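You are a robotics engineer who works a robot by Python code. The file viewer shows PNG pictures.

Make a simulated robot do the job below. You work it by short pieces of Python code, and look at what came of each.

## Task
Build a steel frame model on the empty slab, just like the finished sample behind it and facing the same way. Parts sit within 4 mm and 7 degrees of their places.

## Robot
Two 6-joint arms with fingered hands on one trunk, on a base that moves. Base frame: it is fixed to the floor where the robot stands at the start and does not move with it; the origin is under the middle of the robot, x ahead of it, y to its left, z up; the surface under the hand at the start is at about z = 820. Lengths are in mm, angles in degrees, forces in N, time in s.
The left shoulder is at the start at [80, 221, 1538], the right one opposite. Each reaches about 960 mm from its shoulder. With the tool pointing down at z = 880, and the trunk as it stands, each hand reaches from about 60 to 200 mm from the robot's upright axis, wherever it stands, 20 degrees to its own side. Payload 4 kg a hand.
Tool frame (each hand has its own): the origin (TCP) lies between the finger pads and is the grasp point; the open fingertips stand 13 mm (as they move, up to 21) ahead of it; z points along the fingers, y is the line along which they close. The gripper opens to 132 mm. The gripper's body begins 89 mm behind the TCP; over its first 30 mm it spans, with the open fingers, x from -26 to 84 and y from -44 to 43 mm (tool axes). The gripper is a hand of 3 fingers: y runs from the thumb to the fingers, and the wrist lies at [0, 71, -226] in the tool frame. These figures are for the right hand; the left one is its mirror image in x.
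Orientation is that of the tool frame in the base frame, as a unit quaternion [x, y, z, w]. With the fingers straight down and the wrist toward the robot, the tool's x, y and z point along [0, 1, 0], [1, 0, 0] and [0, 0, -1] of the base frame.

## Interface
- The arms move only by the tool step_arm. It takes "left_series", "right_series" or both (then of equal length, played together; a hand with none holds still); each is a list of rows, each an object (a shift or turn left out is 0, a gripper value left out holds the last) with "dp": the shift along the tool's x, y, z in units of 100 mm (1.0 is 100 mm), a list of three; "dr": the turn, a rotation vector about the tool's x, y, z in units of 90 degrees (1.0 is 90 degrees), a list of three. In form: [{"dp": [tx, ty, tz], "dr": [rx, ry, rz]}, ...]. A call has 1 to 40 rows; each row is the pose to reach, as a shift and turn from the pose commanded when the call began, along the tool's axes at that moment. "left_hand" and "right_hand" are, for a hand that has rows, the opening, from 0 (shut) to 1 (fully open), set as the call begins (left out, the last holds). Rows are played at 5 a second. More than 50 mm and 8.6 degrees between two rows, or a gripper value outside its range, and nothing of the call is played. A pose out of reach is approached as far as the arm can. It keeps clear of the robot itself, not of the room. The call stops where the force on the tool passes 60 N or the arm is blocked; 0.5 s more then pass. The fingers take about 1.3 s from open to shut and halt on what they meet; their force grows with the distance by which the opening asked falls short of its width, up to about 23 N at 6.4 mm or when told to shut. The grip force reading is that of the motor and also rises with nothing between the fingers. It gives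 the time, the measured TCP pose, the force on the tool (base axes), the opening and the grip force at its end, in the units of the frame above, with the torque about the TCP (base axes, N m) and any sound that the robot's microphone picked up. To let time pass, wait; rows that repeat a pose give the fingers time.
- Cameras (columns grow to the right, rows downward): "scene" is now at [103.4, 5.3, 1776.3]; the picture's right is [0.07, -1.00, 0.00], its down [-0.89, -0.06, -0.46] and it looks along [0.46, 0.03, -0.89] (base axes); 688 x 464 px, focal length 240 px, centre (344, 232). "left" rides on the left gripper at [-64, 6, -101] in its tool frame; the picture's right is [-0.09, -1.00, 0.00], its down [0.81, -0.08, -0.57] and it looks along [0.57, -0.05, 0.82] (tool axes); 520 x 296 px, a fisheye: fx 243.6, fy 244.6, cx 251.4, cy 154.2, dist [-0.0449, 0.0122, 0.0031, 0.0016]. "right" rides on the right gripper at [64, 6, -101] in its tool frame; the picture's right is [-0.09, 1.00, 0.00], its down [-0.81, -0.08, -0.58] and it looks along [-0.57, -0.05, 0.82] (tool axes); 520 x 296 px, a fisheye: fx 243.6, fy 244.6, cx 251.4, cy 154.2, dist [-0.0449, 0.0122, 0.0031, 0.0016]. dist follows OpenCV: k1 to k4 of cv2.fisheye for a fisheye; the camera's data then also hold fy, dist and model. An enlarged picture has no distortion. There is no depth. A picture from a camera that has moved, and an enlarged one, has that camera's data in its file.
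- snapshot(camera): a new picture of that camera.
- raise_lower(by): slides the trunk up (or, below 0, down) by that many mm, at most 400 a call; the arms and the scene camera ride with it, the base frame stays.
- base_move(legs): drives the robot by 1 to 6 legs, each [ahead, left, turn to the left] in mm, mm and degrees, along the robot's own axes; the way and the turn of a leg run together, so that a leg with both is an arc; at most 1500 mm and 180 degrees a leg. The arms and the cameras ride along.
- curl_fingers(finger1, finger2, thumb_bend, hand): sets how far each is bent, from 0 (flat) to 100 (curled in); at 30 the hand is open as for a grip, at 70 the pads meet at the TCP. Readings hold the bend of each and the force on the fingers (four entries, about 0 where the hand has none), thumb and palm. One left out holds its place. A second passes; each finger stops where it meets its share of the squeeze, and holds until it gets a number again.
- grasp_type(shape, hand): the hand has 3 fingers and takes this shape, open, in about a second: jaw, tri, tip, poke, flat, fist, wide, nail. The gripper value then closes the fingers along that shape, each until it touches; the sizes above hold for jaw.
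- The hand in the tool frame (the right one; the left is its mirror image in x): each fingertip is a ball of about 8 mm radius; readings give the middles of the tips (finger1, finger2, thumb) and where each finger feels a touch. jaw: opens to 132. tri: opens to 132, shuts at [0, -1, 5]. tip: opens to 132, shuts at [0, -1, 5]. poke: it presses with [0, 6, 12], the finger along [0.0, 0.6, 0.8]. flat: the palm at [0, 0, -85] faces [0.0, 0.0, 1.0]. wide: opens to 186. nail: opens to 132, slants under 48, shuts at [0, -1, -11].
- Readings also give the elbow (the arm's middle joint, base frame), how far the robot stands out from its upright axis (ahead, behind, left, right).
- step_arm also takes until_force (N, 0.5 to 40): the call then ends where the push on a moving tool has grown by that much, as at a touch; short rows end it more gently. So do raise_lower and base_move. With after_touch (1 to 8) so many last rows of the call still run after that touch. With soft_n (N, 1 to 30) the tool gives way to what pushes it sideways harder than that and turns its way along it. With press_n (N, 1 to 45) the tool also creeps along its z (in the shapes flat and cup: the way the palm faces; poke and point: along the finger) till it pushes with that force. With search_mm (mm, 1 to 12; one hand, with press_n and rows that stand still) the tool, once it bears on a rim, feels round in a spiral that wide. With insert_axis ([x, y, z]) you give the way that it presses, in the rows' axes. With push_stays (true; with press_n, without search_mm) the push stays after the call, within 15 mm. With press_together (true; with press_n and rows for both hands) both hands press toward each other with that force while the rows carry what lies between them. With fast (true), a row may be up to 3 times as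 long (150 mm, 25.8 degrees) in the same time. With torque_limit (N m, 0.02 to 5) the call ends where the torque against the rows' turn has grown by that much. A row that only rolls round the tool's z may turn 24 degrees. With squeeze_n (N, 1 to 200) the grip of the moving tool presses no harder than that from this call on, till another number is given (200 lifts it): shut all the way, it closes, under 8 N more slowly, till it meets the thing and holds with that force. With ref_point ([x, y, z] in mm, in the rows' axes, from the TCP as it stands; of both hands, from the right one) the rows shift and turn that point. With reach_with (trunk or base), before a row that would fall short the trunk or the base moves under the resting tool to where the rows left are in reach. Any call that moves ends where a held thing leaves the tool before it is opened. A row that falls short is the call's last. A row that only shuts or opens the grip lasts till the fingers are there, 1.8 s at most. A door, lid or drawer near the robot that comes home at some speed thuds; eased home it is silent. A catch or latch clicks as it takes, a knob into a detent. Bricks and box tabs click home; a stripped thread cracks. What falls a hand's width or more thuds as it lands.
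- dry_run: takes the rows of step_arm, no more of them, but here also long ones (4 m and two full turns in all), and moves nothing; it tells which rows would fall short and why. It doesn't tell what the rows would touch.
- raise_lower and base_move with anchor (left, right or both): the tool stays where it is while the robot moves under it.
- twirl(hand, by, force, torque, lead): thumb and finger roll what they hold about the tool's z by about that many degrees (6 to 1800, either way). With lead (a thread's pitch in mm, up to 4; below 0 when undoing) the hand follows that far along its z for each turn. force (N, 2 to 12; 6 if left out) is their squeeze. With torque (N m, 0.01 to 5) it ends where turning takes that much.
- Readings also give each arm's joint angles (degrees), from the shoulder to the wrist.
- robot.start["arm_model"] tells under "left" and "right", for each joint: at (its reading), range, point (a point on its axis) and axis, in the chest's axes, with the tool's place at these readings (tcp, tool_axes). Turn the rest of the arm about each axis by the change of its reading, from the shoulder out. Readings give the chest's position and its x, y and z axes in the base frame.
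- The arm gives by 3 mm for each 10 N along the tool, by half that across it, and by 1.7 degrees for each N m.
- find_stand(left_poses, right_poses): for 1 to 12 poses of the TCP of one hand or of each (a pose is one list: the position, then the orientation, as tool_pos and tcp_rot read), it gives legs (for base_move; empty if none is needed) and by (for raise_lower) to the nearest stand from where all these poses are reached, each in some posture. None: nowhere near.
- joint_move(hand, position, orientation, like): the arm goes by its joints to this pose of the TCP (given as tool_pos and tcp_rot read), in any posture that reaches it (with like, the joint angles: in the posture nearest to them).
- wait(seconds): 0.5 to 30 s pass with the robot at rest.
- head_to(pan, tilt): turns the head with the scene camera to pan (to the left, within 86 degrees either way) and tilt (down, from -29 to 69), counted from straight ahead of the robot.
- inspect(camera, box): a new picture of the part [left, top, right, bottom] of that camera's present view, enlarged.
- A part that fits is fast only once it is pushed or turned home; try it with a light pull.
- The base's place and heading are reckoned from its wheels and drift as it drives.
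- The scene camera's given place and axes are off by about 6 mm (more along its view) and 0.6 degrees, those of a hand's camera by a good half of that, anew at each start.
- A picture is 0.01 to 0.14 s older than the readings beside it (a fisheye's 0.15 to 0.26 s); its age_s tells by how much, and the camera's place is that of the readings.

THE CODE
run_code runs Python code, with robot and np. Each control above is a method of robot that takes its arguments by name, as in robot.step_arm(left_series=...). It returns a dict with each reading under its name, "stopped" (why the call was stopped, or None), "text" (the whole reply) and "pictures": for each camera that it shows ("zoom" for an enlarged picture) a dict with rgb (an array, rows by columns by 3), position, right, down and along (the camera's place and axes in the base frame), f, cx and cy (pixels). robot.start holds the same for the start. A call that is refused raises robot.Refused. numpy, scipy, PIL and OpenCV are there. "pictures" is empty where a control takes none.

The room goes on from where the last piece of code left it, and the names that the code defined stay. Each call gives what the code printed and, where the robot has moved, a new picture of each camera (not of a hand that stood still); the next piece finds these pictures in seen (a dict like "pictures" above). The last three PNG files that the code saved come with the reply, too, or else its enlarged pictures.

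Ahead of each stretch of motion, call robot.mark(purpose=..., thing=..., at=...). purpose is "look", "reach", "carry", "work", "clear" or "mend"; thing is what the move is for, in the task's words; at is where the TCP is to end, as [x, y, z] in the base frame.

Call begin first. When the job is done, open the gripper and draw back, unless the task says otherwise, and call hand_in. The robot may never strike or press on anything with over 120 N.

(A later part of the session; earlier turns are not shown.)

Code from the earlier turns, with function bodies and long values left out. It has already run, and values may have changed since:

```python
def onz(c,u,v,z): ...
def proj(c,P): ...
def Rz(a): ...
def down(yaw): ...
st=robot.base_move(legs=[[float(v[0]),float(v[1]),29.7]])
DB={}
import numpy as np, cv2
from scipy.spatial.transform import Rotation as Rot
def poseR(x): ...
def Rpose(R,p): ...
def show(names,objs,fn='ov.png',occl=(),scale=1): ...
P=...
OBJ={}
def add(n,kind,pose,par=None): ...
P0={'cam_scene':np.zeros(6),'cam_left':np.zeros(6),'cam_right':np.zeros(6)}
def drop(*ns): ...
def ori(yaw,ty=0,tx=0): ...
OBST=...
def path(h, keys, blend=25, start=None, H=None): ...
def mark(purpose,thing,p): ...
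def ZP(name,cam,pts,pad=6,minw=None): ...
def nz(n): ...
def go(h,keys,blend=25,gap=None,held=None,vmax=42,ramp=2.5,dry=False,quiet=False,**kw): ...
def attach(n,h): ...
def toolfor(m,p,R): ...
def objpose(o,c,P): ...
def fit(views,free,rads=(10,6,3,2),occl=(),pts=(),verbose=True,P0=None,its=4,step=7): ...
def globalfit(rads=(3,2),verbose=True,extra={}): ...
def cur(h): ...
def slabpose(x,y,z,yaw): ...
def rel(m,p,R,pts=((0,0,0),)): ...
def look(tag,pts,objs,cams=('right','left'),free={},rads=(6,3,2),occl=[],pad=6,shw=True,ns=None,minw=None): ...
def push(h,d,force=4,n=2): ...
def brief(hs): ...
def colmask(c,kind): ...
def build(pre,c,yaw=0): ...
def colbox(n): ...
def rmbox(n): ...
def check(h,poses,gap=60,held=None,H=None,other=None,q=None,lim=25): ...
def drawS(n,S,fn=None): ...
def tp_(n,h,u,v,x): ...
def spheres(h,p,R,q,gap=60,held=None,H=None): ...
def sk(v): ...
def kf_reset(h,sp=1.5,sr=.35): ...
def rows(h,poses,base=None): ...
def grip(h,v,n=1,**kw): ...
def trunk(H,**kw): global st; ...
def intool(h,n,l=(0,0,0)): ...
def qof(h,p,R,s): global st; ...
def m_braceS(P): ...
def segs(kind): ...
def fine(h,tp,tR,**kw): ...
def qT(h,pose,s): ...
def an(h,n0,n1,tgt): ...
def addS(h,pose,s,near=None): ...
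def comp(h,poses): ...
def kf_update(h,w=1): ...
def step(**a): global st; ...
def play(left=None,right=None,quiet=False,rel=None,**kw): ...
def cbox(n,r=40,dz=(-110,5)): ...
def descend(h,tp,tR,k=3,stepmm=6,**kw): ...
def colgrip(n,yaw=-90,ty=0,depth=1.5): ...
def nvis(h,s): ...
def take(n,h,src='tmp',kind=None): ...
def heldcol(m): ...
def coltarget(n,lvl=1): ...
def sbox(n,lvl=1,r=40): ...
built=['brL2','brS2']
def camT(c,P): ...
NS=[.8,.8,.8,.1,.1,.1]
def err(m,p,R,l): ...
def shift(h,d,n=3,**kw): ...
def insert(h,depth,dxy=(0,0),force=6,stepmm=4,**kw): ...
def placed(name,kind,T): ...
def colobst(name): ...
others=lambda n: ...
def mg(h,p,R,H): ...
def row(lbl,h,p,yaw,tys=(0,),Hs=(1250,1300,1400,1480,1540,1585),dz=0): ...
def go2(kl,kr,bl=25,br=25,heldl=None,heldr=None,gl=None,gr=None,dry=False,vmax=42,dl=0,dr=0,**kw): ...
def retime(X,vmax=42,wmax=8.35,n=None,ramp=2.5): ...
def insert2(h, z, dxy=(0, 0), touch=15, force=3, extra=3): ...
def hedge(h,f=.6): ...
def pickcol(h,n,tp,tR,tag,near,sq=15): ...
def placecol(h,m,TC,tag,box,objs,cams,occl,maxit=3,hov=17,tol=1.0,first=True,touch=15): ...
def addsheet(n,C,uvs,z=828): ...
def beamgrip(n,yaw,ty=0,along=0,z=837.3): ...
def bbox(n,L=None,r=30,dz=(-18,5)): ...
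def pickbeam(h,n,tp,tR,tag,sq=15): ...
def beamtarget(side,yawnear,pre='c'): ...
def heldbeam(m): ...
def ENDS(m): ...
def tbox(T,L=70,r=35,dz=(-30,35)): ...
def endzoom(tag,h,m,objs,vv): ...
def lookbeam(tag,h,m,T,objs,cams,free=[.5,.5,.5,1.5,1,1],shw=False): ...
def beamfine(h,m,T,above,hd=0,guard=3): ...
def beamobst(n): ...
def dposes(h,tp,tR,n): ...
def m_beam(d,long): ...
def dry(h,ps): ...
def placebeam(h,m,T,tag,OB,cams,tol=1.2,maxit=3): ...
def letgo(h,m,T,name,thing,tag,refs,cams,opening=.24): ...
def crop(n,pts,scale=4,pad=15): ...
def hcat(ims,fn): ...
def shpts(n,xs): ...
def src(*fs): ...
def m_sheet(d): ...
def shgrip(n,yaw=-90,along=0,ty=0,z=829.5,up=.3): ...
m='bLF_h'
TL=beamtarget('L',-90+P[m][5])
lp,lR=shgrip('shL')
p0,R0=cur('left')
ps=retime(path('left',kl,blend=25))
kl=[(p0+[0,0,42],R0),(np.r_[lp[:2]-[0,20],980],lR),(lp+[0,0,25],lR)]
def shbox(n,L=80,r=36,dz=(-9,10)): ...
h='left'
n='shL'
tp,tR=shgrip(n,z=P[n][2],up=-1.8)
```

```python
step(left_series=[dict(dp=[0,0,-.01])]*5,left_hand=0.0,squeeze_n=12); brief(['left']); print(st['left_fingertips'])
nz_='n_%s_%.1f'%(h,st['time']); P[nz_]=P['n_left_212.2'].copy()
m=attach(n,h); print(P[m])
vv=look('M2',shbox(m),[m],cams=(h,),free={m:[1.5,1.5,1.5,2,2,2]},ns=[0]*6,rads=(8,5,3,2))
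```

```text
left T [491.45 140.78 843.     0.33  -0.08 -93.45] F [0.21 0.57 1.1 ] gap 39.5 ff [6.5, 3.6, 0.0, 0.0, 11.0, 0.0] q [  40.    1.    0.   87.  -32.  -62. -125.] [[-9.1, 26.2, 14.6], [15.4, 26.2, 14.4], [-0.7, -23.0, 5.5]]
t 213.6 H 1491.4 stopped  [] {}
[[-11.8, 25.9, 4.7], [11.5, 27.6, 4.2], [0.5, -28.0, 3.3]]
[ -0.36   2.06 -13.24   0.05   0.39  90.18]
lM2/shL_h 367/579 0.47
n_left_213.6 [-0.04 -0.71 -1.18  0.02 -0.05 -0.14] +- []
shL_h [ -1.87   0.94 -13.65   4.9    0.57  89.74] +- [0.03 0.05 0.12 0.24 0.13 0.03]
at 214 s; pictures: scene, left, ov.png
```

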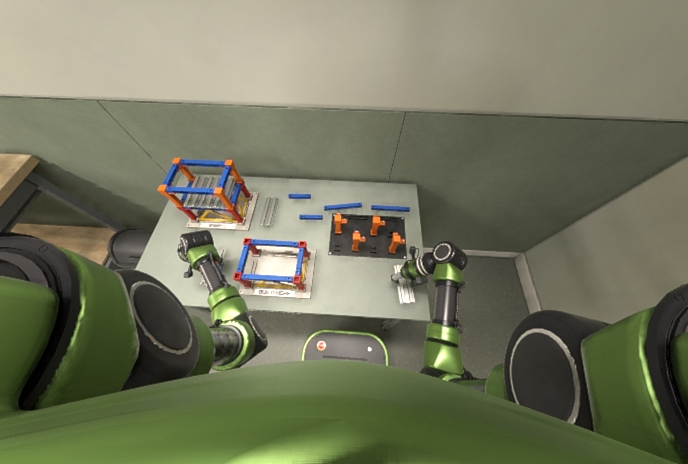

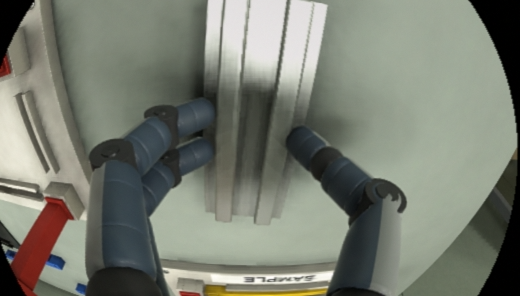

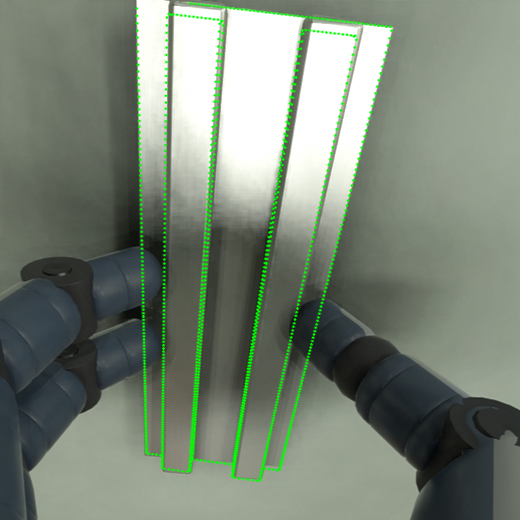

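```python
TM=slabpose(0,0,103.7,0); TM=(np.r_[(P['F1'][:2]+P['B1'][:2])/2,951.6],Rz(0.1)); print(TM[0],P['F1'],P['B1'])
mark('carry','deck sheet to the middle of the lower beams',TM[0]+[0,0,13])
p0,R0=cur(h); play(left=[(p0+[0,0,z],R0) for z in(3,9,17,25,30)],rel=True)
print(st['left_fingertips'])
vv=look('M3',shbox(m),[m],cams=(h,),free={m:[1.5,1.5,1.5,3,3,2]},ns=[0]*6,rads=(8,5,3,2))
```

```text
[ 493.23 -121.85  951.6 ] [ 428.61 -122.37  949.67   -1.33   -0.37   90.17] [ 557.85 -121.33  949.67    0.06    0.18   89.89]
left T [492.29 140.64 873.     0.22  -0.05 -93.45] F [ 0.72  0.05 -1.5 ] gap 38.4 ff [6.3, 3.7, 0.0, 0.0, 10.3, 0.0] q [  40.    1.    0.   93.  -30.  -67. -128.] [[-9.3, 27.0, 14.8], [11.8, 18.8, 5.9], [-1.3, -22.9, 6.7]]
t 215.1 H 1491.7 stopped  [] {}
[[-12.4, 26.9, 5.9], [11.9, 25.1, 3.1], [0.1, -27.4, 3.9]]
lM3/shL_h 391/570 0.37
n_left_215.1 [0. 0. 0. 0. 0. 0.] +- []
shL_h [ -1.33   0.91 -13.29  -0.2   -0.12  89.4 ] +- [0.03 0.05 0.17 0.23 0.19 0.03]
at 215 s; pictures: scene, left, ov.png
```

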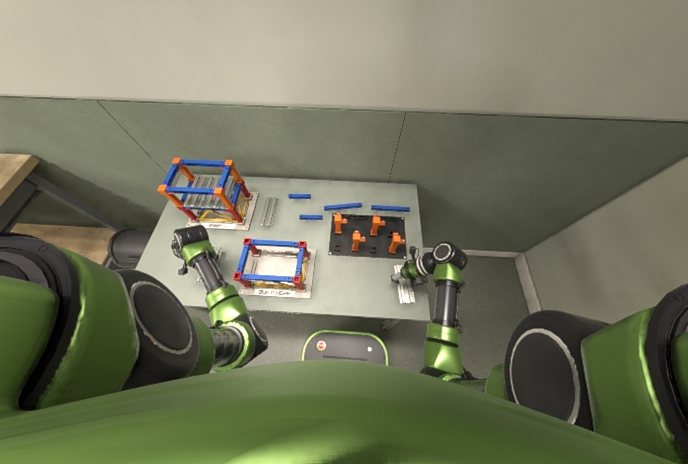

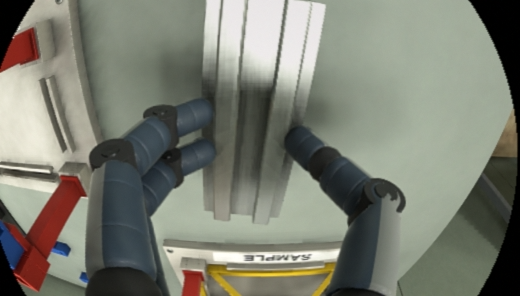

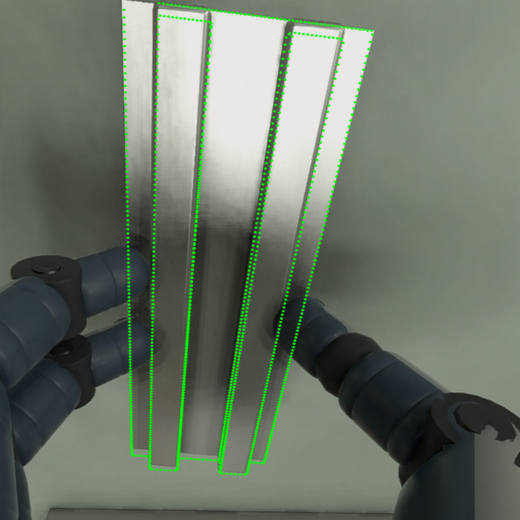

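```python
ZP('lM3a',h,shpts(m,(-80,-55)),pad=2); ZP('lM3b',h,shpts(m,(55,80)),pad=2)
for k in('lM3a','lM3b'): DB[k]['occl']=[]
ims=[cv2.resize(DB[k]['rgb'],None,fx=1.6,fy=1.6,interpolation=cv2.INTER_CUBIC) for k in('lM3a','lM3b')]
hcat(ims,'a.png')
show(['lM3a','lM3b'],{k:[m] for k in('lM3a','lM3b')},'ov.png',scale=1.6) if False else show(['lM3a','lM3b'],{k:[m] for k in('lM3a','lM3b')},'ov.png')
```

```text
at 215 s; pictures: a.png, ov.png
```

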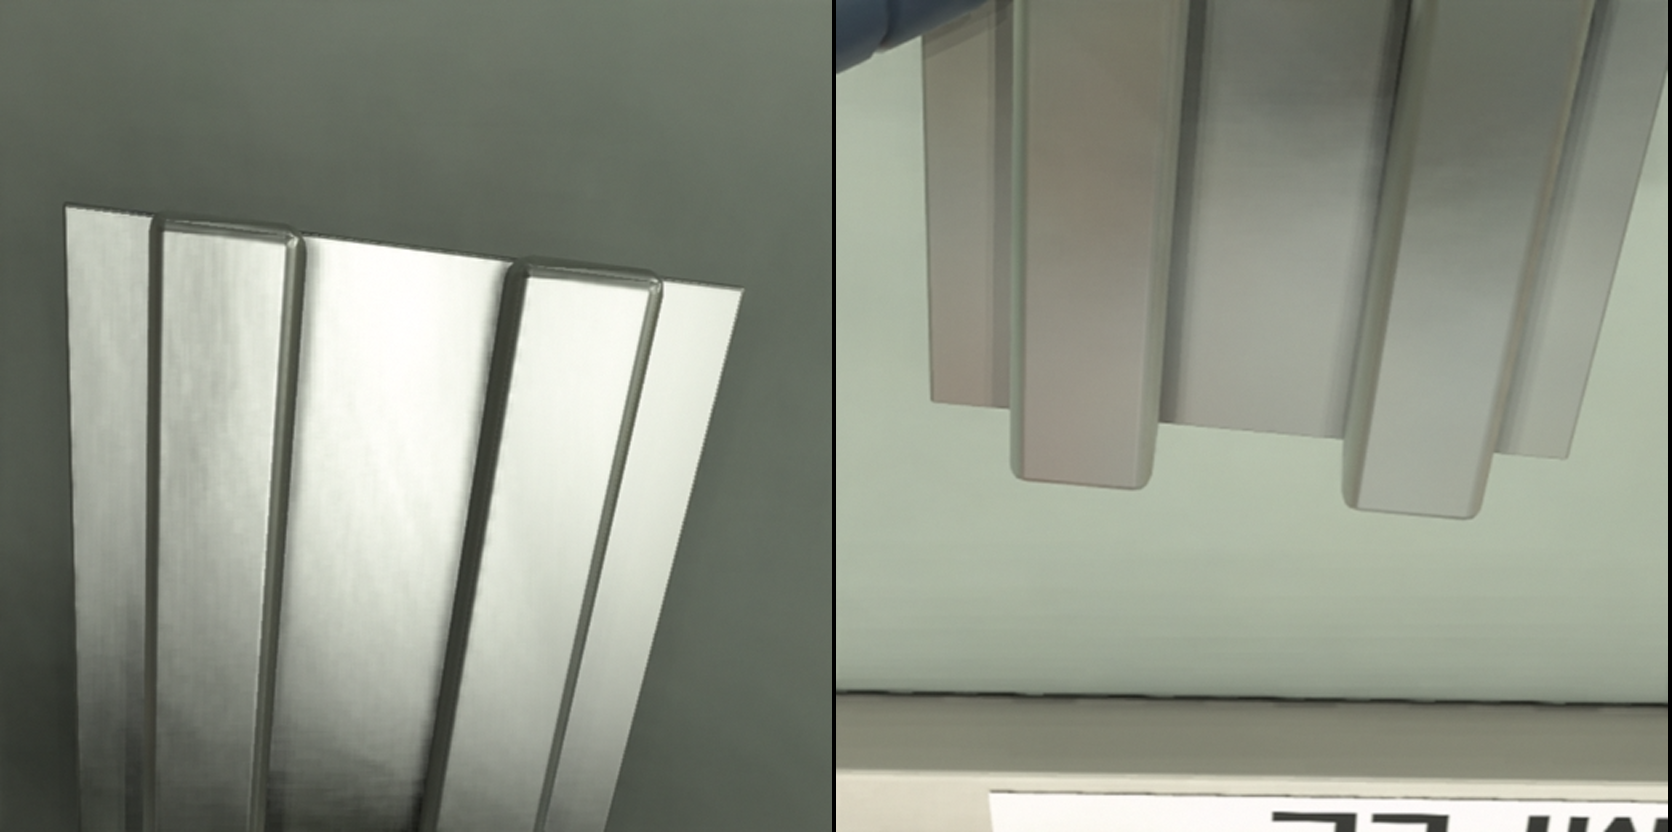

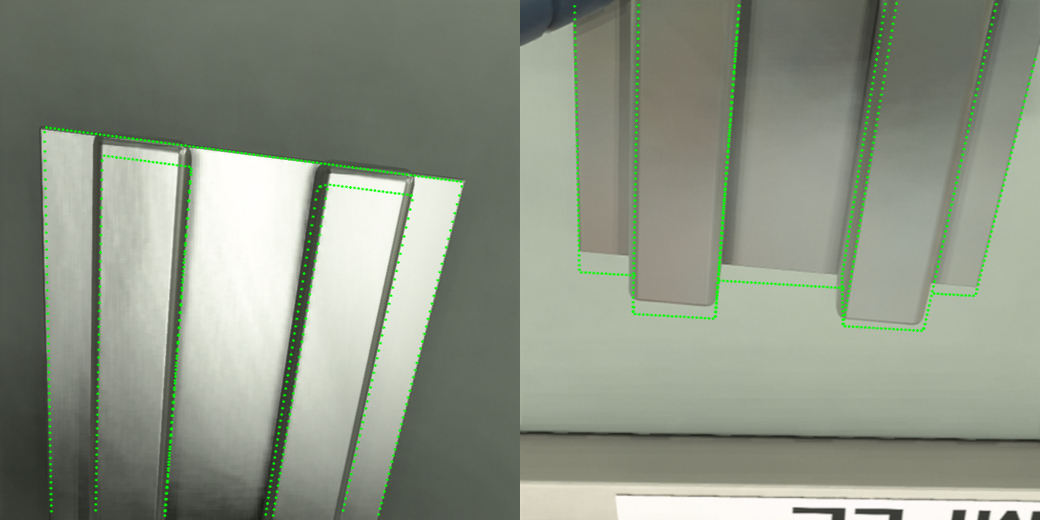

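```python
P['dsheet'][:]=[73,28,2,14,5.8,7.7,0.2]
def corners(m,L=73,W=28): return [(a*L,b*W,0) for a in(1,-1) for b in(1,-1)]
p,R=objpose(m,DB['lM3a'],P)
for k in('lM3a','lM3b'): print([(l,proj(camT(DB[k],P),p+R@np.array(l,float))[0].round()) for l in corners(m)])
pts=[('lM3a',m,(-73,-28,0),64.5/1.6,202/1.6),('lM3a',m,(-73,28,0),745/1.6,288/1.6),('lM3b',m,(73,-28,0),95/1.6,402/1.6),('lM3b',m,(73,28,0),731/1.6,459/1.6)]
fit({}, {m:[5,5,5,8,8,5]},rads=(0,),pts=pts)
vv={k:[m] for k in('lM3','lM3a','lM3b')}
fit(vv,{m:[1,1,1,1,1,1],'dsheet':[0,0,0,.3,.3,.5,.3]},rads=(3,2,2),pts=pts*5)
show(list(vv),vv,'ov.png')
```

```text
[((73, 28, 0), array([281., 904.])), ((73, -28, 0), array([ 57., 890.])), ((-73, 28, 0), array([462., 191.])), ((-73, -28, 0), array([ 43., 136.]))]
[((73, 28, 0), array([458., 292.])), ((73, -28, 0), array([ 58., 268.])), ((-73, 28, 0), array([ 782., -985.])), ((-73, -28, 0), array([   32., -1082.]))]

shL_h [ -1.03  -0.11 -13.43   1.91   0.58  89.47] +- [0.14 0.15 0.39 0.52 0.34 0.1 ]
lM3/shL_h 399/568 0.29; lM3a/shL_h 250/341 0.32; lM3b/shL_h 336/476 0.36
shL_h [ -1.04   0.06 -13.71   2.06   0.38  89.48] +- [0.01 0.02 0.05 0.07 0.04 0.01]
dsheet [73.   28.    2.   14.07  5.89  7.63  0.25] +- [0.01 0.01 0.06 0.04]
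at 215 s; pictures: ov.png
```

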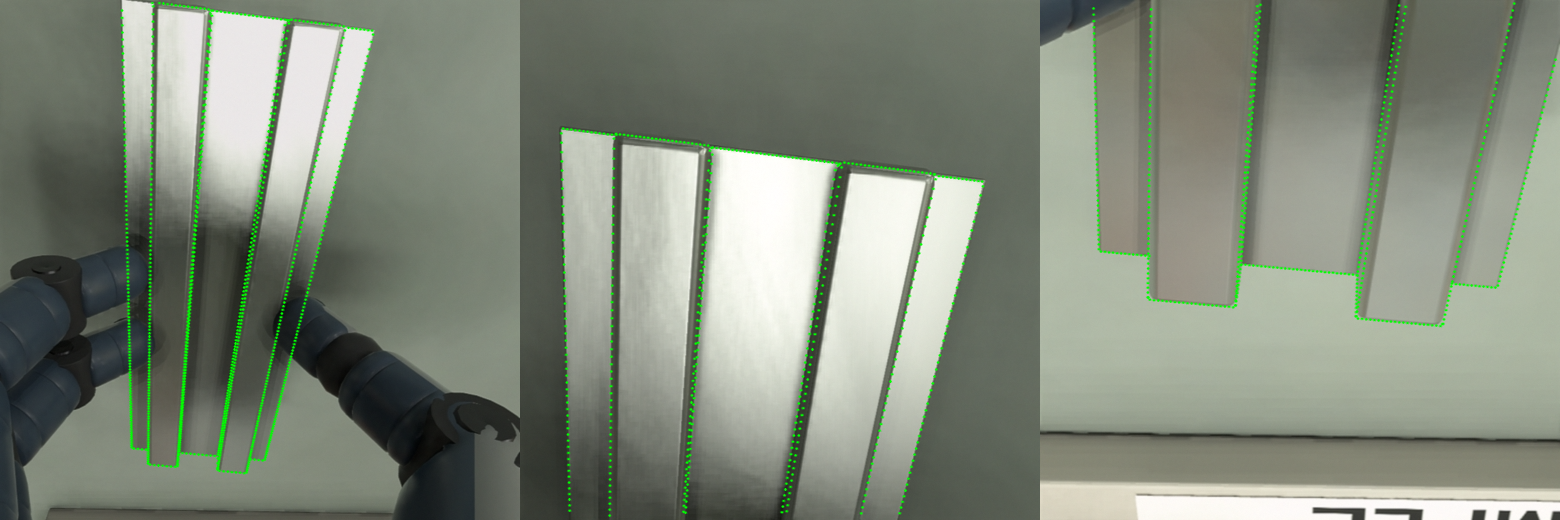

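```python
def heldsheet(m):
    x=P[m]; R=poseR(x)
    return [(*(down(0).T@(x[:3]+R@np.array([a,b,-1.]))),7.5) for a in np.linspace(-66,66,7) for b in(-21,0,21)]
TM=(np.array([492.9,-121.8,951.6]),Rz(0.1))
lp,lR=toolfor(m,TM[0]+[0,0,16],TM[1]); p0,R0=cur(h); print(Rpose(lR@down(0).T,lp))
kl=[(np.r_[p0[:2]+[0,-25],1005],R0),(lp+[0,35,18],lR),(lp,lR)]
ps=retime(path(h,kl,blend=30),vmax=32); check(h,ps,40,heldsheet(m)); dry(h,ps+[toolfor(m,TM[0]-[0,0,3],TM[1])])
```

```text
[ 492.76 -122.35  981.33    0.36   -2.07  -89.38]
left 15 rows; joint margin 7@14 dq 5 end q [  -1.  -10.    0.  123.  -41. -108. -103.] {'B1': (9, 14), 'F1': (9, 14)}
every row is in reach
at 215 s; pictures: scene
```

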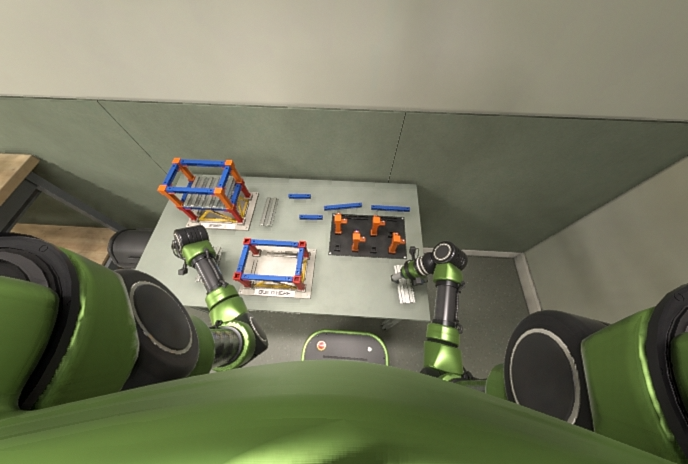

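```python
mark('carry','deck sheet to the middle of the lower beams',toolfor(m,*TM)[0])
go(h,kl,blend=30,vmax=32,held=heldsheet(m))
SHE=[(53,0,-8),(-53,0,-8),(0,28,0),(0,-28,0)]
def looksheet(tag,h,m,T,refs,cams=None,free=[.7,.7,.7,1.5,1,.7],shw=True,fr2={}):
    cams=cams or (h,)
    vv=look(tag,tbox(T,90,60),[m]+refs,cams=cams,occl=built,rads=(),shw=False)
    fr={m:free,**{nz(n):NS for n in vv},**fr2}
    fit(vv,fr,rads=(6,3),P0=P0,verbose=False)
    for s,xs in(('a',(-85,-52)),('b',(52,85))):
        n=h[0]+tag+s; p,R=objpose(m,dict(st=st),P)
        try: ZP(n,h,[p+R@np.array([x,y,z],float) for x in xs for y in(-45,45) for z in(-18,9)],pad=1)
        except Exception as ex: print('no view',s); continue
        DB[n]['occl']=list(built); vv[n]=[m]+[r for r in refs if r!='slab']
    fit(vv,fr,rads=(5,3,2),P0=P0,verbose=False)
    print(m,P[m],P[nz(h[0]+tag)]); rel(m,*T,SHE)
    if shw: show(list(vv)[-3:],vv,'ov.png',occl=built)
    return vv
refs=['F1','B1','L1','R1','cFL','cFR','cBL','cBR','slab']
vv=looksheet('N',h,m,TM,refs,cams=('left','scene'))
```

```text
left 15 rows; joint margin 7@14 dq 5 end q [  -1.  -10.    0.  123.  -41. -108. -103.] {'B1': (9, 14), 'F1': (9, 14)}
left T [ 493.13 -110.83  987.6     0.41   -1.54  -89.43] F [ 0.63  0.1  -0.3 ] gap 14.7 ff [0.1, 0.0, 0.0, 0.1, 0.1, 0.0] q [   1.  -10.    0.  123.  -41. -108. -104.] 
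t 218.5 H 1491.6 stopped stopped in row 15 (left hand): the held thing left the tool; the commanded pose is now the measured one [] {}
err [ 0.37 11.52  6.27] [ 0.53 -0.05 -0.05]
shL_h [  0.53  -0.76 -11.28  -0.57  -1.25  89.12] [ 0.65  0.53 -0.74  0.12  0.02 -0.07]
rel rot [-1.98 -1.67 -0.46] [ 0.41 10.01 25.54] [ 0.46 10.8  22.45] [ 0.44 10.67 23.02] [-0.03 10.7  24.95]
at 219 s; pictures: scene, left, ov.png
```

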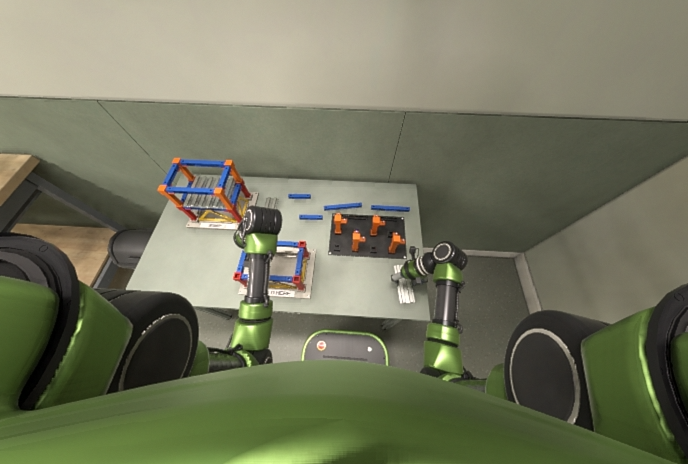

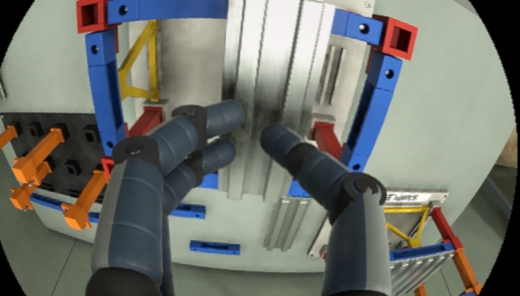

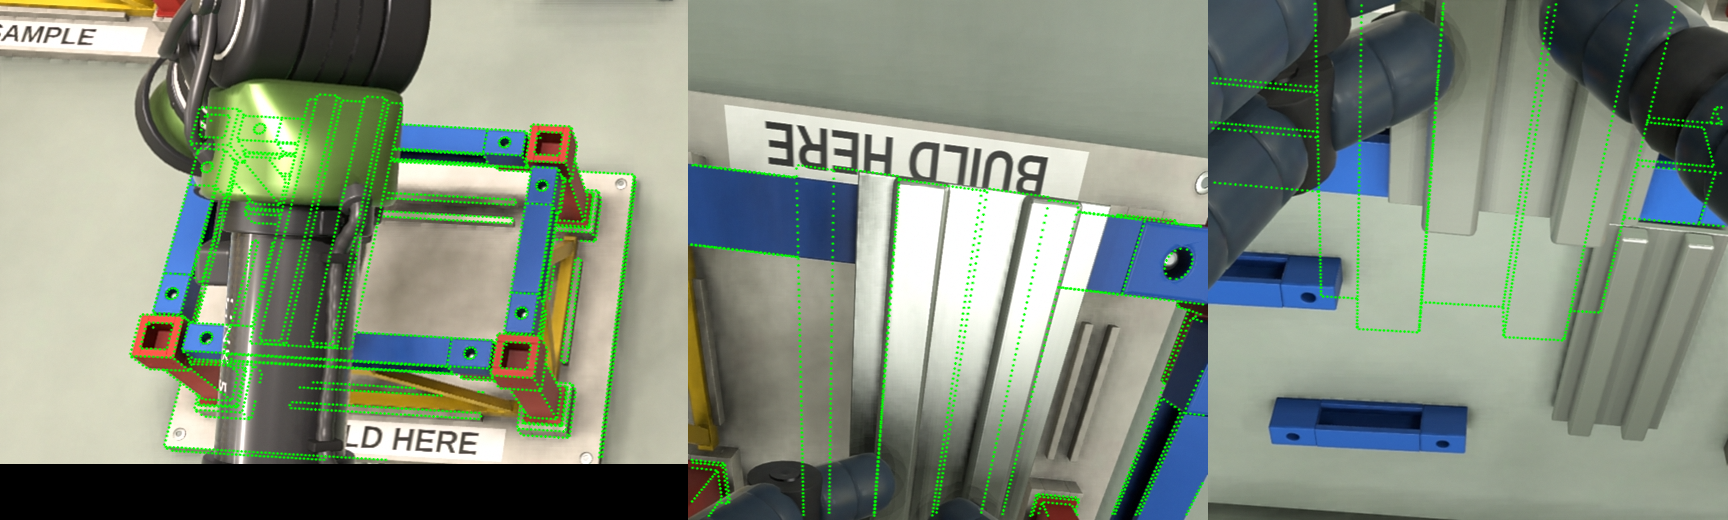

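```python
print(st['text'][:1500])
for k in('lN','lNa','lNb','sN'): print(k,DB[k]['rgb'].shape)
add('D1','sheet',[492.9,-121.8+22,951.6,0,0,0])
C=camT(DB['lNa'],P); print(onz(C,858-688,172,951.6),onz(C,1103-688,205,951.6))
C=camT(DB['lNb'],P); print(onz(C,1390-1208,202,951.6),onz(C,1620-1208,223,951.6))
hcat([DB[k]['rgb'] for k in('lN','lNa','lNb')],'a.png')
```

```text
time: 218.5
left_tool_pos: [483.0, 148.9, 987.6]
left_tcp_rot: [0.965, 0.262, 0.007, 0.012]
left_force: [0.5, 0.4, -0.3]
left_moment: [-0.02, -0.01, -0.03]
left_finger_gap: 14.7
left_grip_force: 0.0
left_shape: jaw
left_bend: [67.0, 64.0, 66.0]
left_finger forces: [0.1, 0.0, 0.0, 0.1, 0.1, 0.0]
left_fingertips: [[-11.4, 13.7, 5.5], [12.3, 17.3, 4.6], [-1.2, -16.6, 4.6]]
left_joint angles: [0.7, -10.0, 0.0, 123.1, -40.8, -107.6, -104.3]
left_elbow: [229.7, -74.9, 1117.1]
right_tool_pos: [709.6, -293.4, 866.0]
right_tcp_rot: [0.95, 0.313, 0.0, -0.002]
right_force: [0.0, 1.0, -0.4]
right_moment: [-0.04, 0.01, 0.0]
right_finger_gap: 49.7
right_grip_force: 0.2
right_shape: jaw
right_bend: [55.0, 55.0, 55.0]
right_finger forces: [0.1, 0.1, 0.0, 0.0, 0.0, 0.0]
right_fingertips: [[12.1, 33.0, 4.9], [-12.6, 33.3, 4.6], [0.1, -34.1, 2.8]]
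right_joint angles: [11.3, -12.9, 0.0, 105.0, 39.1, -103.3, 77.1]
right_elbow: [424.2, -458.8, 1120.1]
left joints allow a turn about the tool's z of: [70.0, -10.0]
trunk travel left (down, up): [-744.0, 96.0]
robot x, y, heading: [289.2, -291.0, 29.0]
stands out: [454.0, 290.0, 351.0, 336.0]
chest position: [292.7, -290.7, 1491.6]
chest axes: [[0.8711, 0.4911, -0.0012], [-0.4911, 0.8711, -0.0001], [0.001, 0.0007, 1.0]]
head pan, tilt: [3.9, 62.4]
stopped in row 15 (left hand): the held thing left the tool; the commanded pose is now the measured one
lN (520, 520, 3)
lNa (520, 520, 3)
lNb (520, 520, 3)
sN (464, 688, 3)
[ 418.45 -129.38  951.6 ] [418.79 -71.56 951.6 ]
[ 565.26 -129.47  951.6 ] [565.62 -77.47 951.6 ]
at 219 s; pictures: a.png
```

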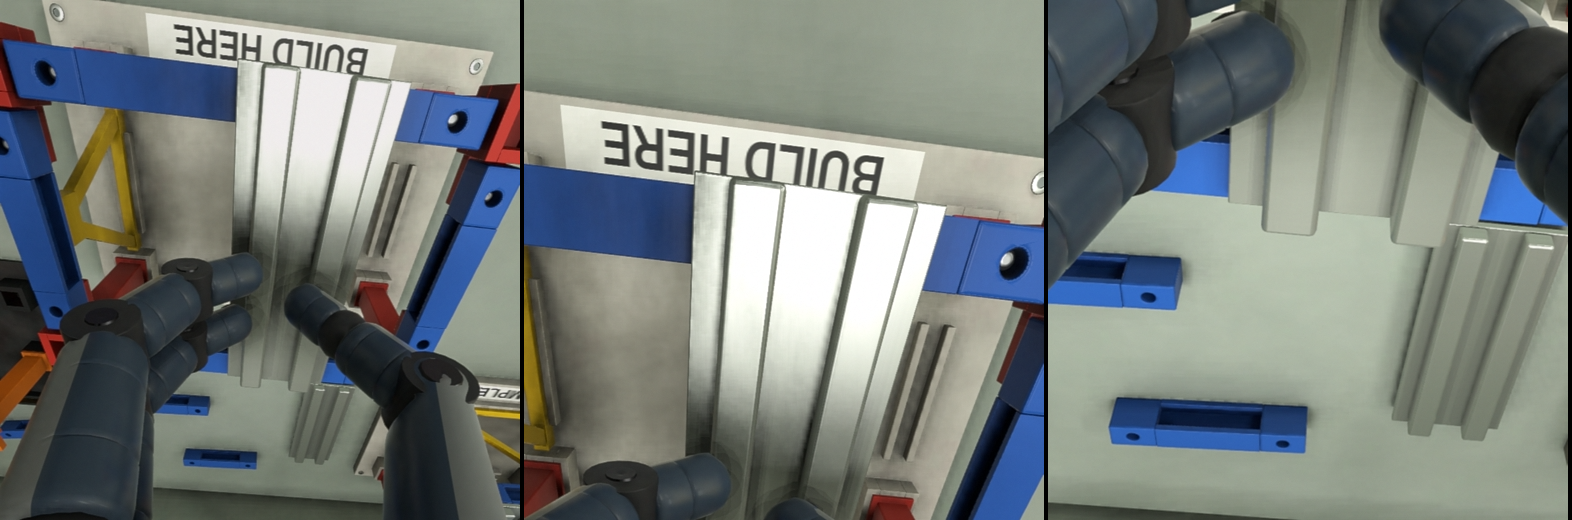

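```python
P['D1'][:]=[492.2,-101,952.5,0,0,0]
vv={k:['D1']+refs for k in('lN','lNa','lNb')}; vv['sN']=refs
for k in vv: DB[k]['occl']=built+['D1']
fit(vv,{'D1':[2,2,3,3,3,2],nz('lN'):NS,nz('sN'):NS},rads=(6,4,3,2),P0=P0)
show(['lN','lNa','lNb'],vv,'ov.png',occl=built+['D1'])
```

```text
lN 0.43; lNa 0.40; lNb 0.59; sN 0.33
D1 [ 491.7  -101.2   954.48    0.39    1.2    -0.46] +- [0.04 0.06 0.13 0.17 0.11 0.03]
n_left_218.5 [ 0.64  0.46 -0.69  0.17  0.01 -0.06] +- [0.03 0.07 0.04 0.03 0.02 0.01]
n_scene_218.5 [ 0.31 -0.58 -0.46  0.04  0.01 -0.01] +- [0.44 0.45 0.33 0.03 0.03 0.02]
at 219 s; pictures: ov.png
```

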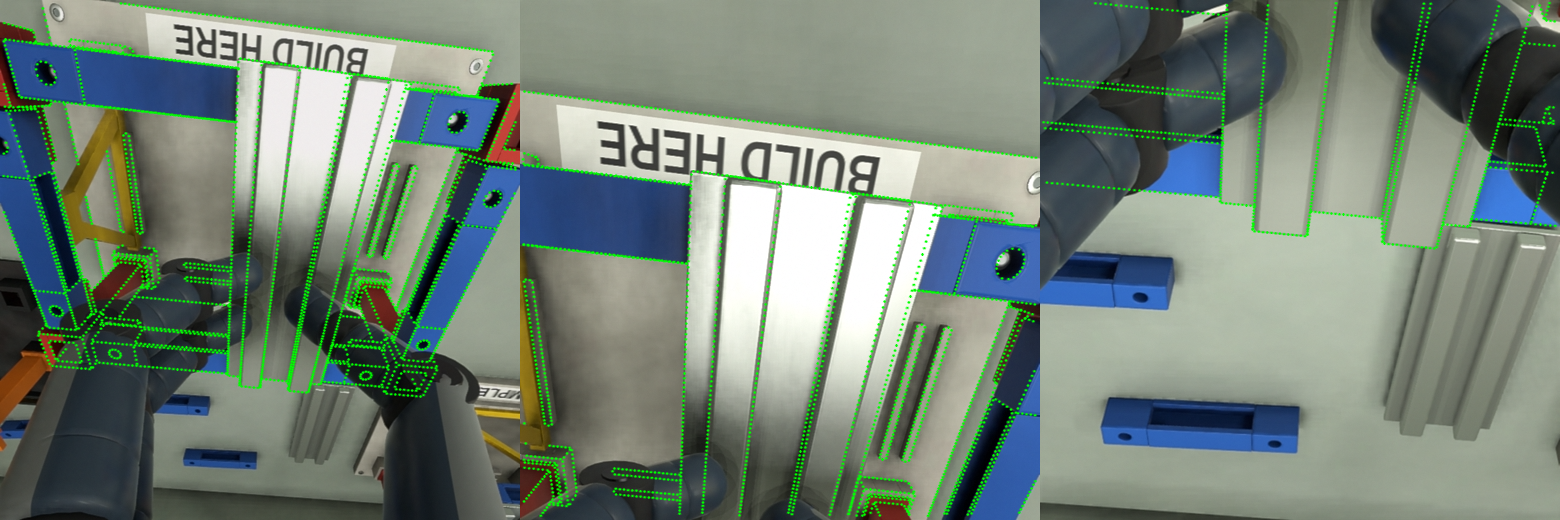

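```python
kf_reset('left'); drop(m) if m in OBJ else None
n='D1'; tp,tR=shgrip(n,z=P[n][2],up=-3.0); tR=ori(-90+P[n][5]); print(tp)
mark('mend','deck sheet that slipped onto the beams',tp)
p0,R0=cur(h); rv=Rot.from_matrix(R0.T@tR).as_rotvec()
ps=[(np.r_[p0[:2]+(tp[:2]-p0[:2])*a,p0[2]-dz],R0@Rot.from_rotvec(rv*a).as_matrix()) for a,dz in((.3,0),(.7,1),(1,3),(1,6))]
z=ps[-1][0][2]
while z>tp[2]: z=max(tp[2],z-3.5); ps.append((np.r_[tp[:2],z],tR))
play(left=ps,rel=True,left_hand=.35,until_force=2.5); print(st['left_fingertips'])
vv=look('O',tbox(TM,90,80),['D1']+refs,cams=(h,),occl=built+['D1'],free={'D1':[1,1,2,2,2,1]},rads=(8,5,3,2))
print(intool(h,n))
```

```text
[ 491.69 -101.6   964.08]
left T [ 492.05 -100.64  964.      0.17    0.19  -90.37] F [-0.19 -0.12  3.  ] gap 47.4 ff [1.3, 0.8, 0.1, 0.1, 0.4, 0.1] q [   1.  -11.    0.  120.  -41. -103. -103.] [[-11.6, 28.1, 11.1], [10.4, 27.9, 11.7], [-0.3, -27.3, 11.0]]
t 222.1 H 1491.6 stopped  [] {}
[[-12.2, 31.4, 5.2], [11.8, 32.2, 3.9], [0.4, -32.5, 3.6]]
lO 0.52
n_left_222.1 [ 0.21 -0.49 -0.31 -0.05  0.2  -0.02] +- [0.09 0.15 0.11 0.07 0.06 0.04]
D1 [ 492.96 -100.77  952.72   -0.68   -0.24   -0.23] +- [0.2  0.17 0.44 0.81 0.44 0.13]
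[ 0.7  -0.33 10.97]
at 222 s; pictures: scene, left, ov.png
```

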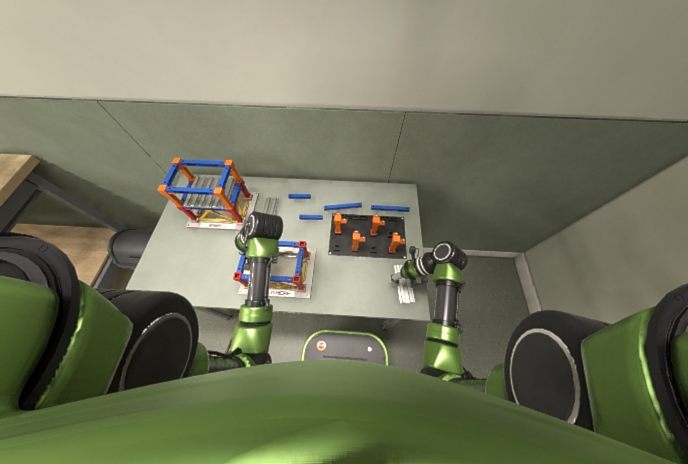

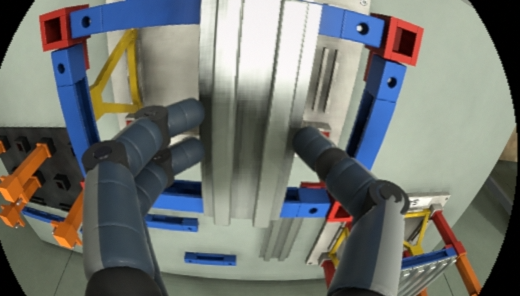

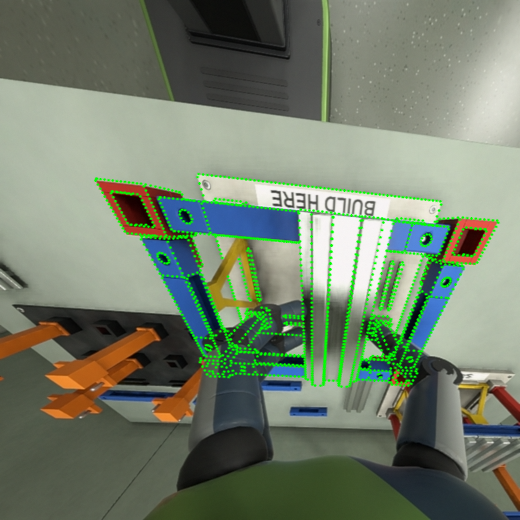

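```python
grip(h,0.0,squeeze_n=7)
P['n_left_%.1f'%st['time']]=P['n_left_222.1'].copy()
m=attach('D1',h); print(P[m])
vv=looksheet('O1',h,m,TM,refs)
```

```text
left T [ 491.99 -101.76  966.5     0.34    0.39  -90.48] F [-0.42  2.08  5.7 ] gap 40.6 ff [0.6, 0.5, 0.0, 0.0, 5.2, 0.0] q [   1.  -11.    0.  120.  -42. -103. -103.] [[-12.7, 30.5, 12.3], [11.6, 29.9, 12.4], [0.1, -24.2, 11.0]]
t 222.9 H 1491.7 stopped  [] {}
[[-11.8, 32.4, 4.8], [12.9, 32.8, 4.8], [0.0, -26.4, 4.5]]
[ -1.4    0.72 -13.48  -1.02  -0.1   90.27]
D1_h [  1.15   0.54 -12.05  -0.83  -0.29  90.34] [ 1.23  1.62 -2.42 -0.21  0.55 -0.13]
rel rot [-0.66 -0.08 -0.37] [ 0.81 20.1   0.5 ] [ 0.81 20.78  0.36] [ 0.98 20.53  0.1 ] [ 0.62 20.54  0.75]
at 223 s; pictures: scene, left, ov.png
```

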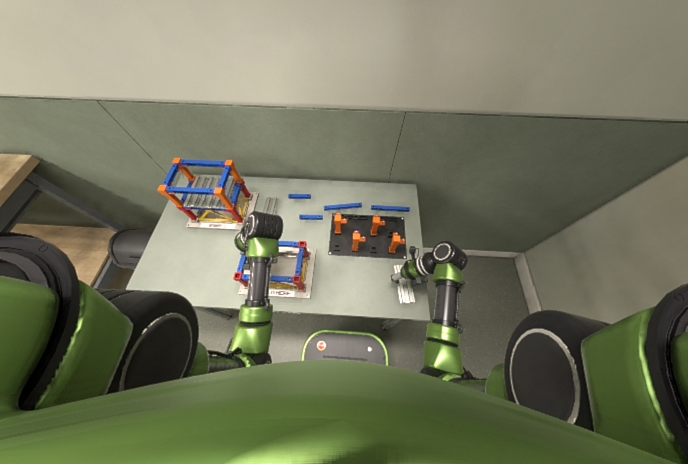

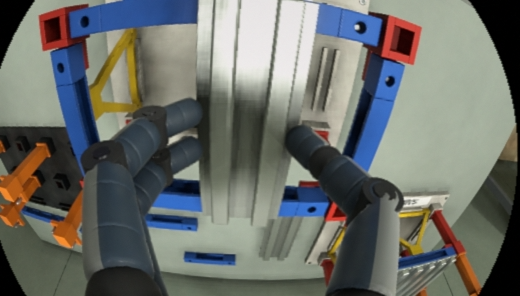

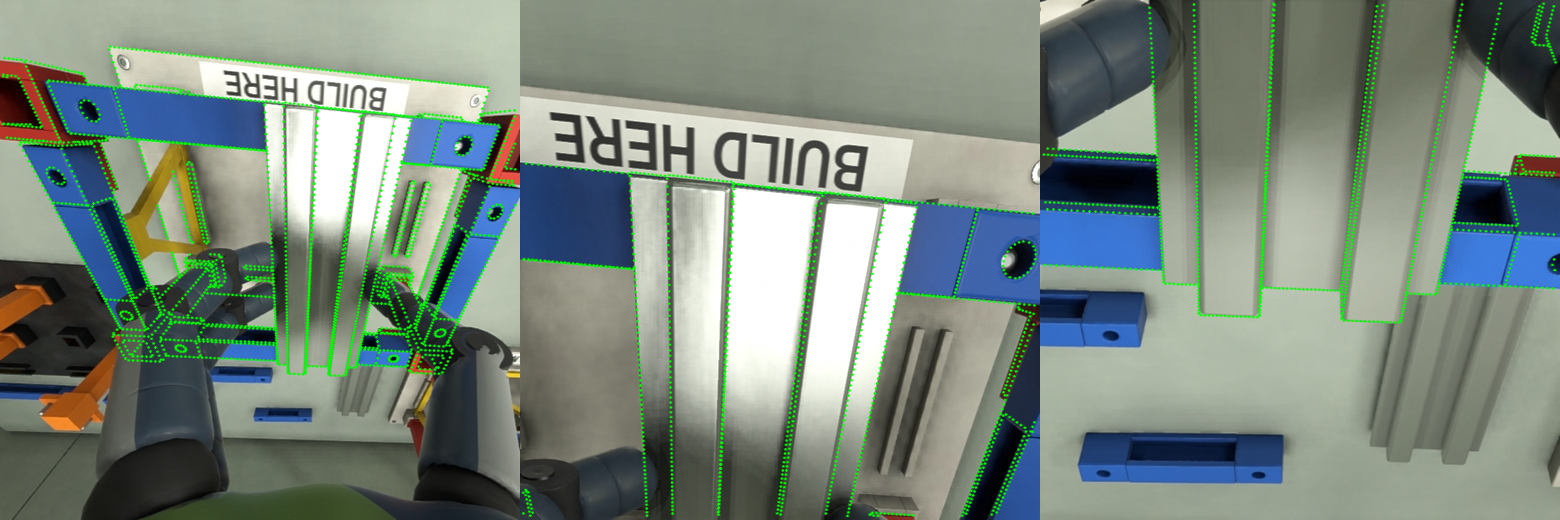

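```python
TM=(np.array([493.0,-121.8,952.6]),Rz(0.1))
mark('mend','deck sheet to the middle of the lower beams',cur(h)[0]+[0,-20.5,0])
p0,R0=cur(h)
play(left=[(p0+[0,-y,z],R0) for y,z in((0,1),(0,2),(0,2.3),(1,2.3),(4,2.3),(8,2.3),(11,2.3),(13,2.3))],rel=True,left_hand=0.0)
print(st['left_fingertips'],st['left_grip_force'])
vv=looksheet('O2',h,m,TM,refs,free=[1.5,1,1.5,2,1,1])
```

```text
left T [ 492.1  -112.43  965.9     0.17    0.19  -90.48] F [-0.51  0.52  1.3 ] gap 39.2 ff [3.1, 3.6, 0.1, 0.1, 7.1, 0.0] q [  -1.  -11.    0.  120.  -42. -105. -102.] [[-12.1, 30.4, 13.7], [12.0, 30.8, 14.1], [-0.1, -17.8, 7.0]]
t 224.9 H 1491.7 stopped  [] {}
[[-12.0, 31.1, 4.1], [12.8, 31.8, 6.0], [-0.2, -23.5, 3.9]] 6.9
D1_h [  2.84   0.62 -12.82   0.13  -0.22  90.28] [ 1.    1.6  -0.64 -0.12  0.46 -0.12]
rel rot [ 0.19  0.08 -0.42] [ 0.62  7.79 -0.24] [ 0.62  8.56 -0.1 ] [ 0.84  8.15 -0.07] [ 0.43  8.15 -0.26]
at 225 s; pictures: scene, left, ov.png
```

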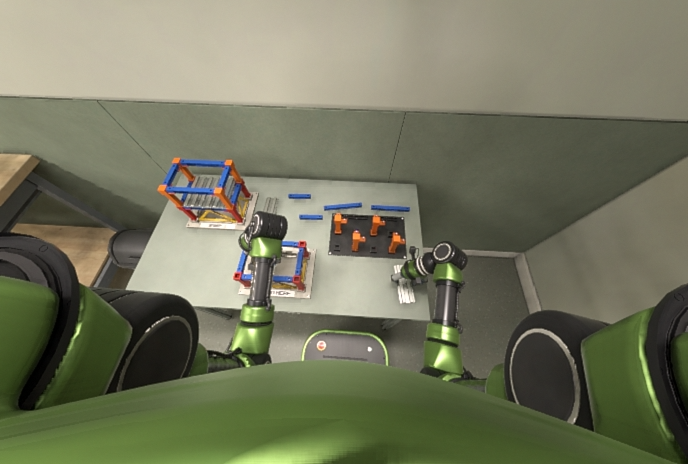

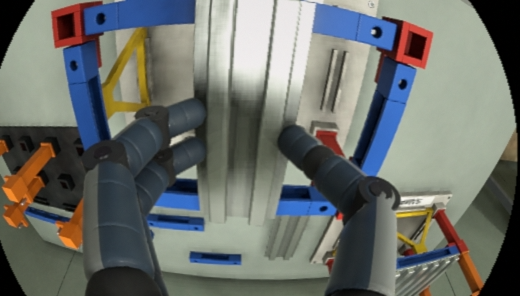

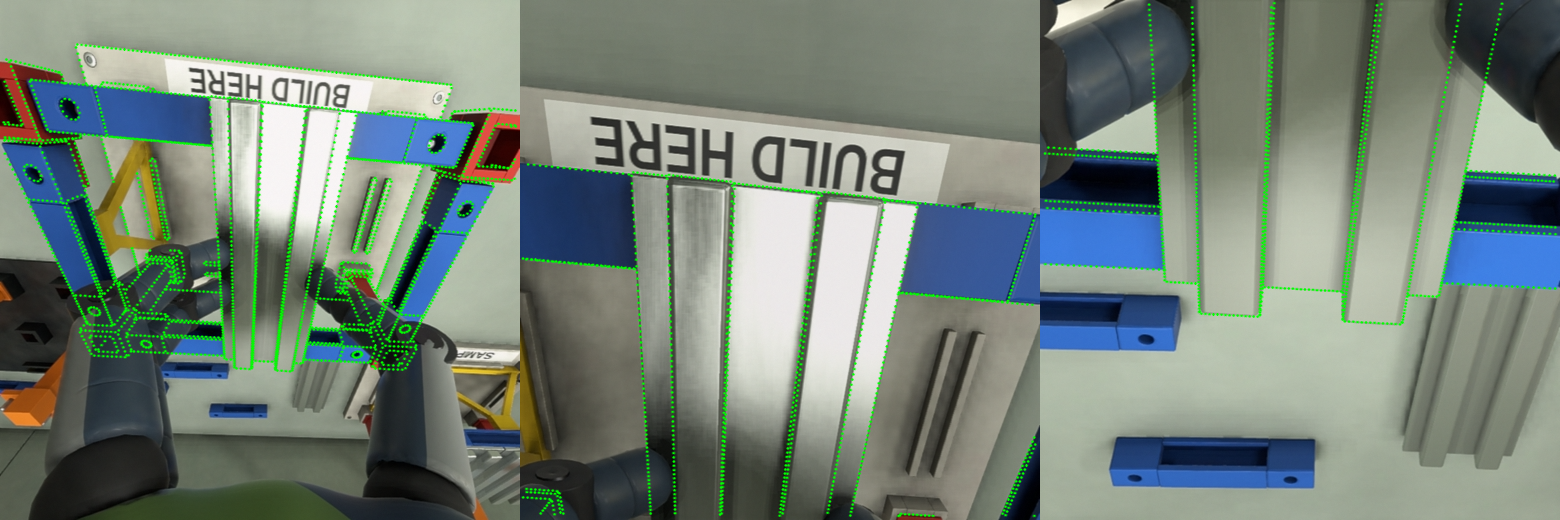

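```python
YC=-121.85; TD={k:(np.array([493.0,YC+y,952.6]),Rz(0.1)) for k,y in(('L',57.8),('M',0),('R',-57.8))}
e=err(m,*TD['L'],(0,0,0)); print(e)
p0,R0=cur(h); d=np.array([-.6,-e[1]-.3,.6]); R1=Rz(.3)@R0
mark('mend','deck sheet to the left place on the lower beams',p0+d)
ps=retime(path(h,[(p0+d,R1)]),vmax=5,ramp=1.5); play(left=ps,rel=True,until_force=4)
print(st['left_fingertips'])
vv=looksheet('O3',h,m,TD['L'],refs,free=[1.5,1,1.5,2,1,1])
```

```text
[  0.63 -49.6   -0.17]
left T [492.23 -63.3  967.9    0.17   0.19 -90.37] F [-0.05 -0.09 -2.1 ] gap 38.9 ff [3.1, 3.1, 0.0, 0.0, 6.8, 0.0] q [   8.  -11.    0.  120.  -40.  -99. -109.] [[-13.1, 31.4, 13.8], [12.8, 31.1, 13.9], [-0.9, -18.4, 6.3]]
t 227.8 H 1491.6 stopped  [] {}
[[-12.0, 31.1, 4.1], [12.8, 31.8, 6.0], [-0.2, -23.5, 3.9]]
D1_h [  2.94   0.64 -12.94   0.57  -0.12  90.27] [-0.26 -0.21 -1.28 -0.17  0.18  0.12]
rel rot [ 0.59 -0.11 -0.08] [-0.39 -2.39  1.18] [-0.39 -2.24  0.97] [-0.37 -2.4   1.36] [-0.44 -2.4   0.79]
at 228 s; pictures: scene, left, ov.png
```

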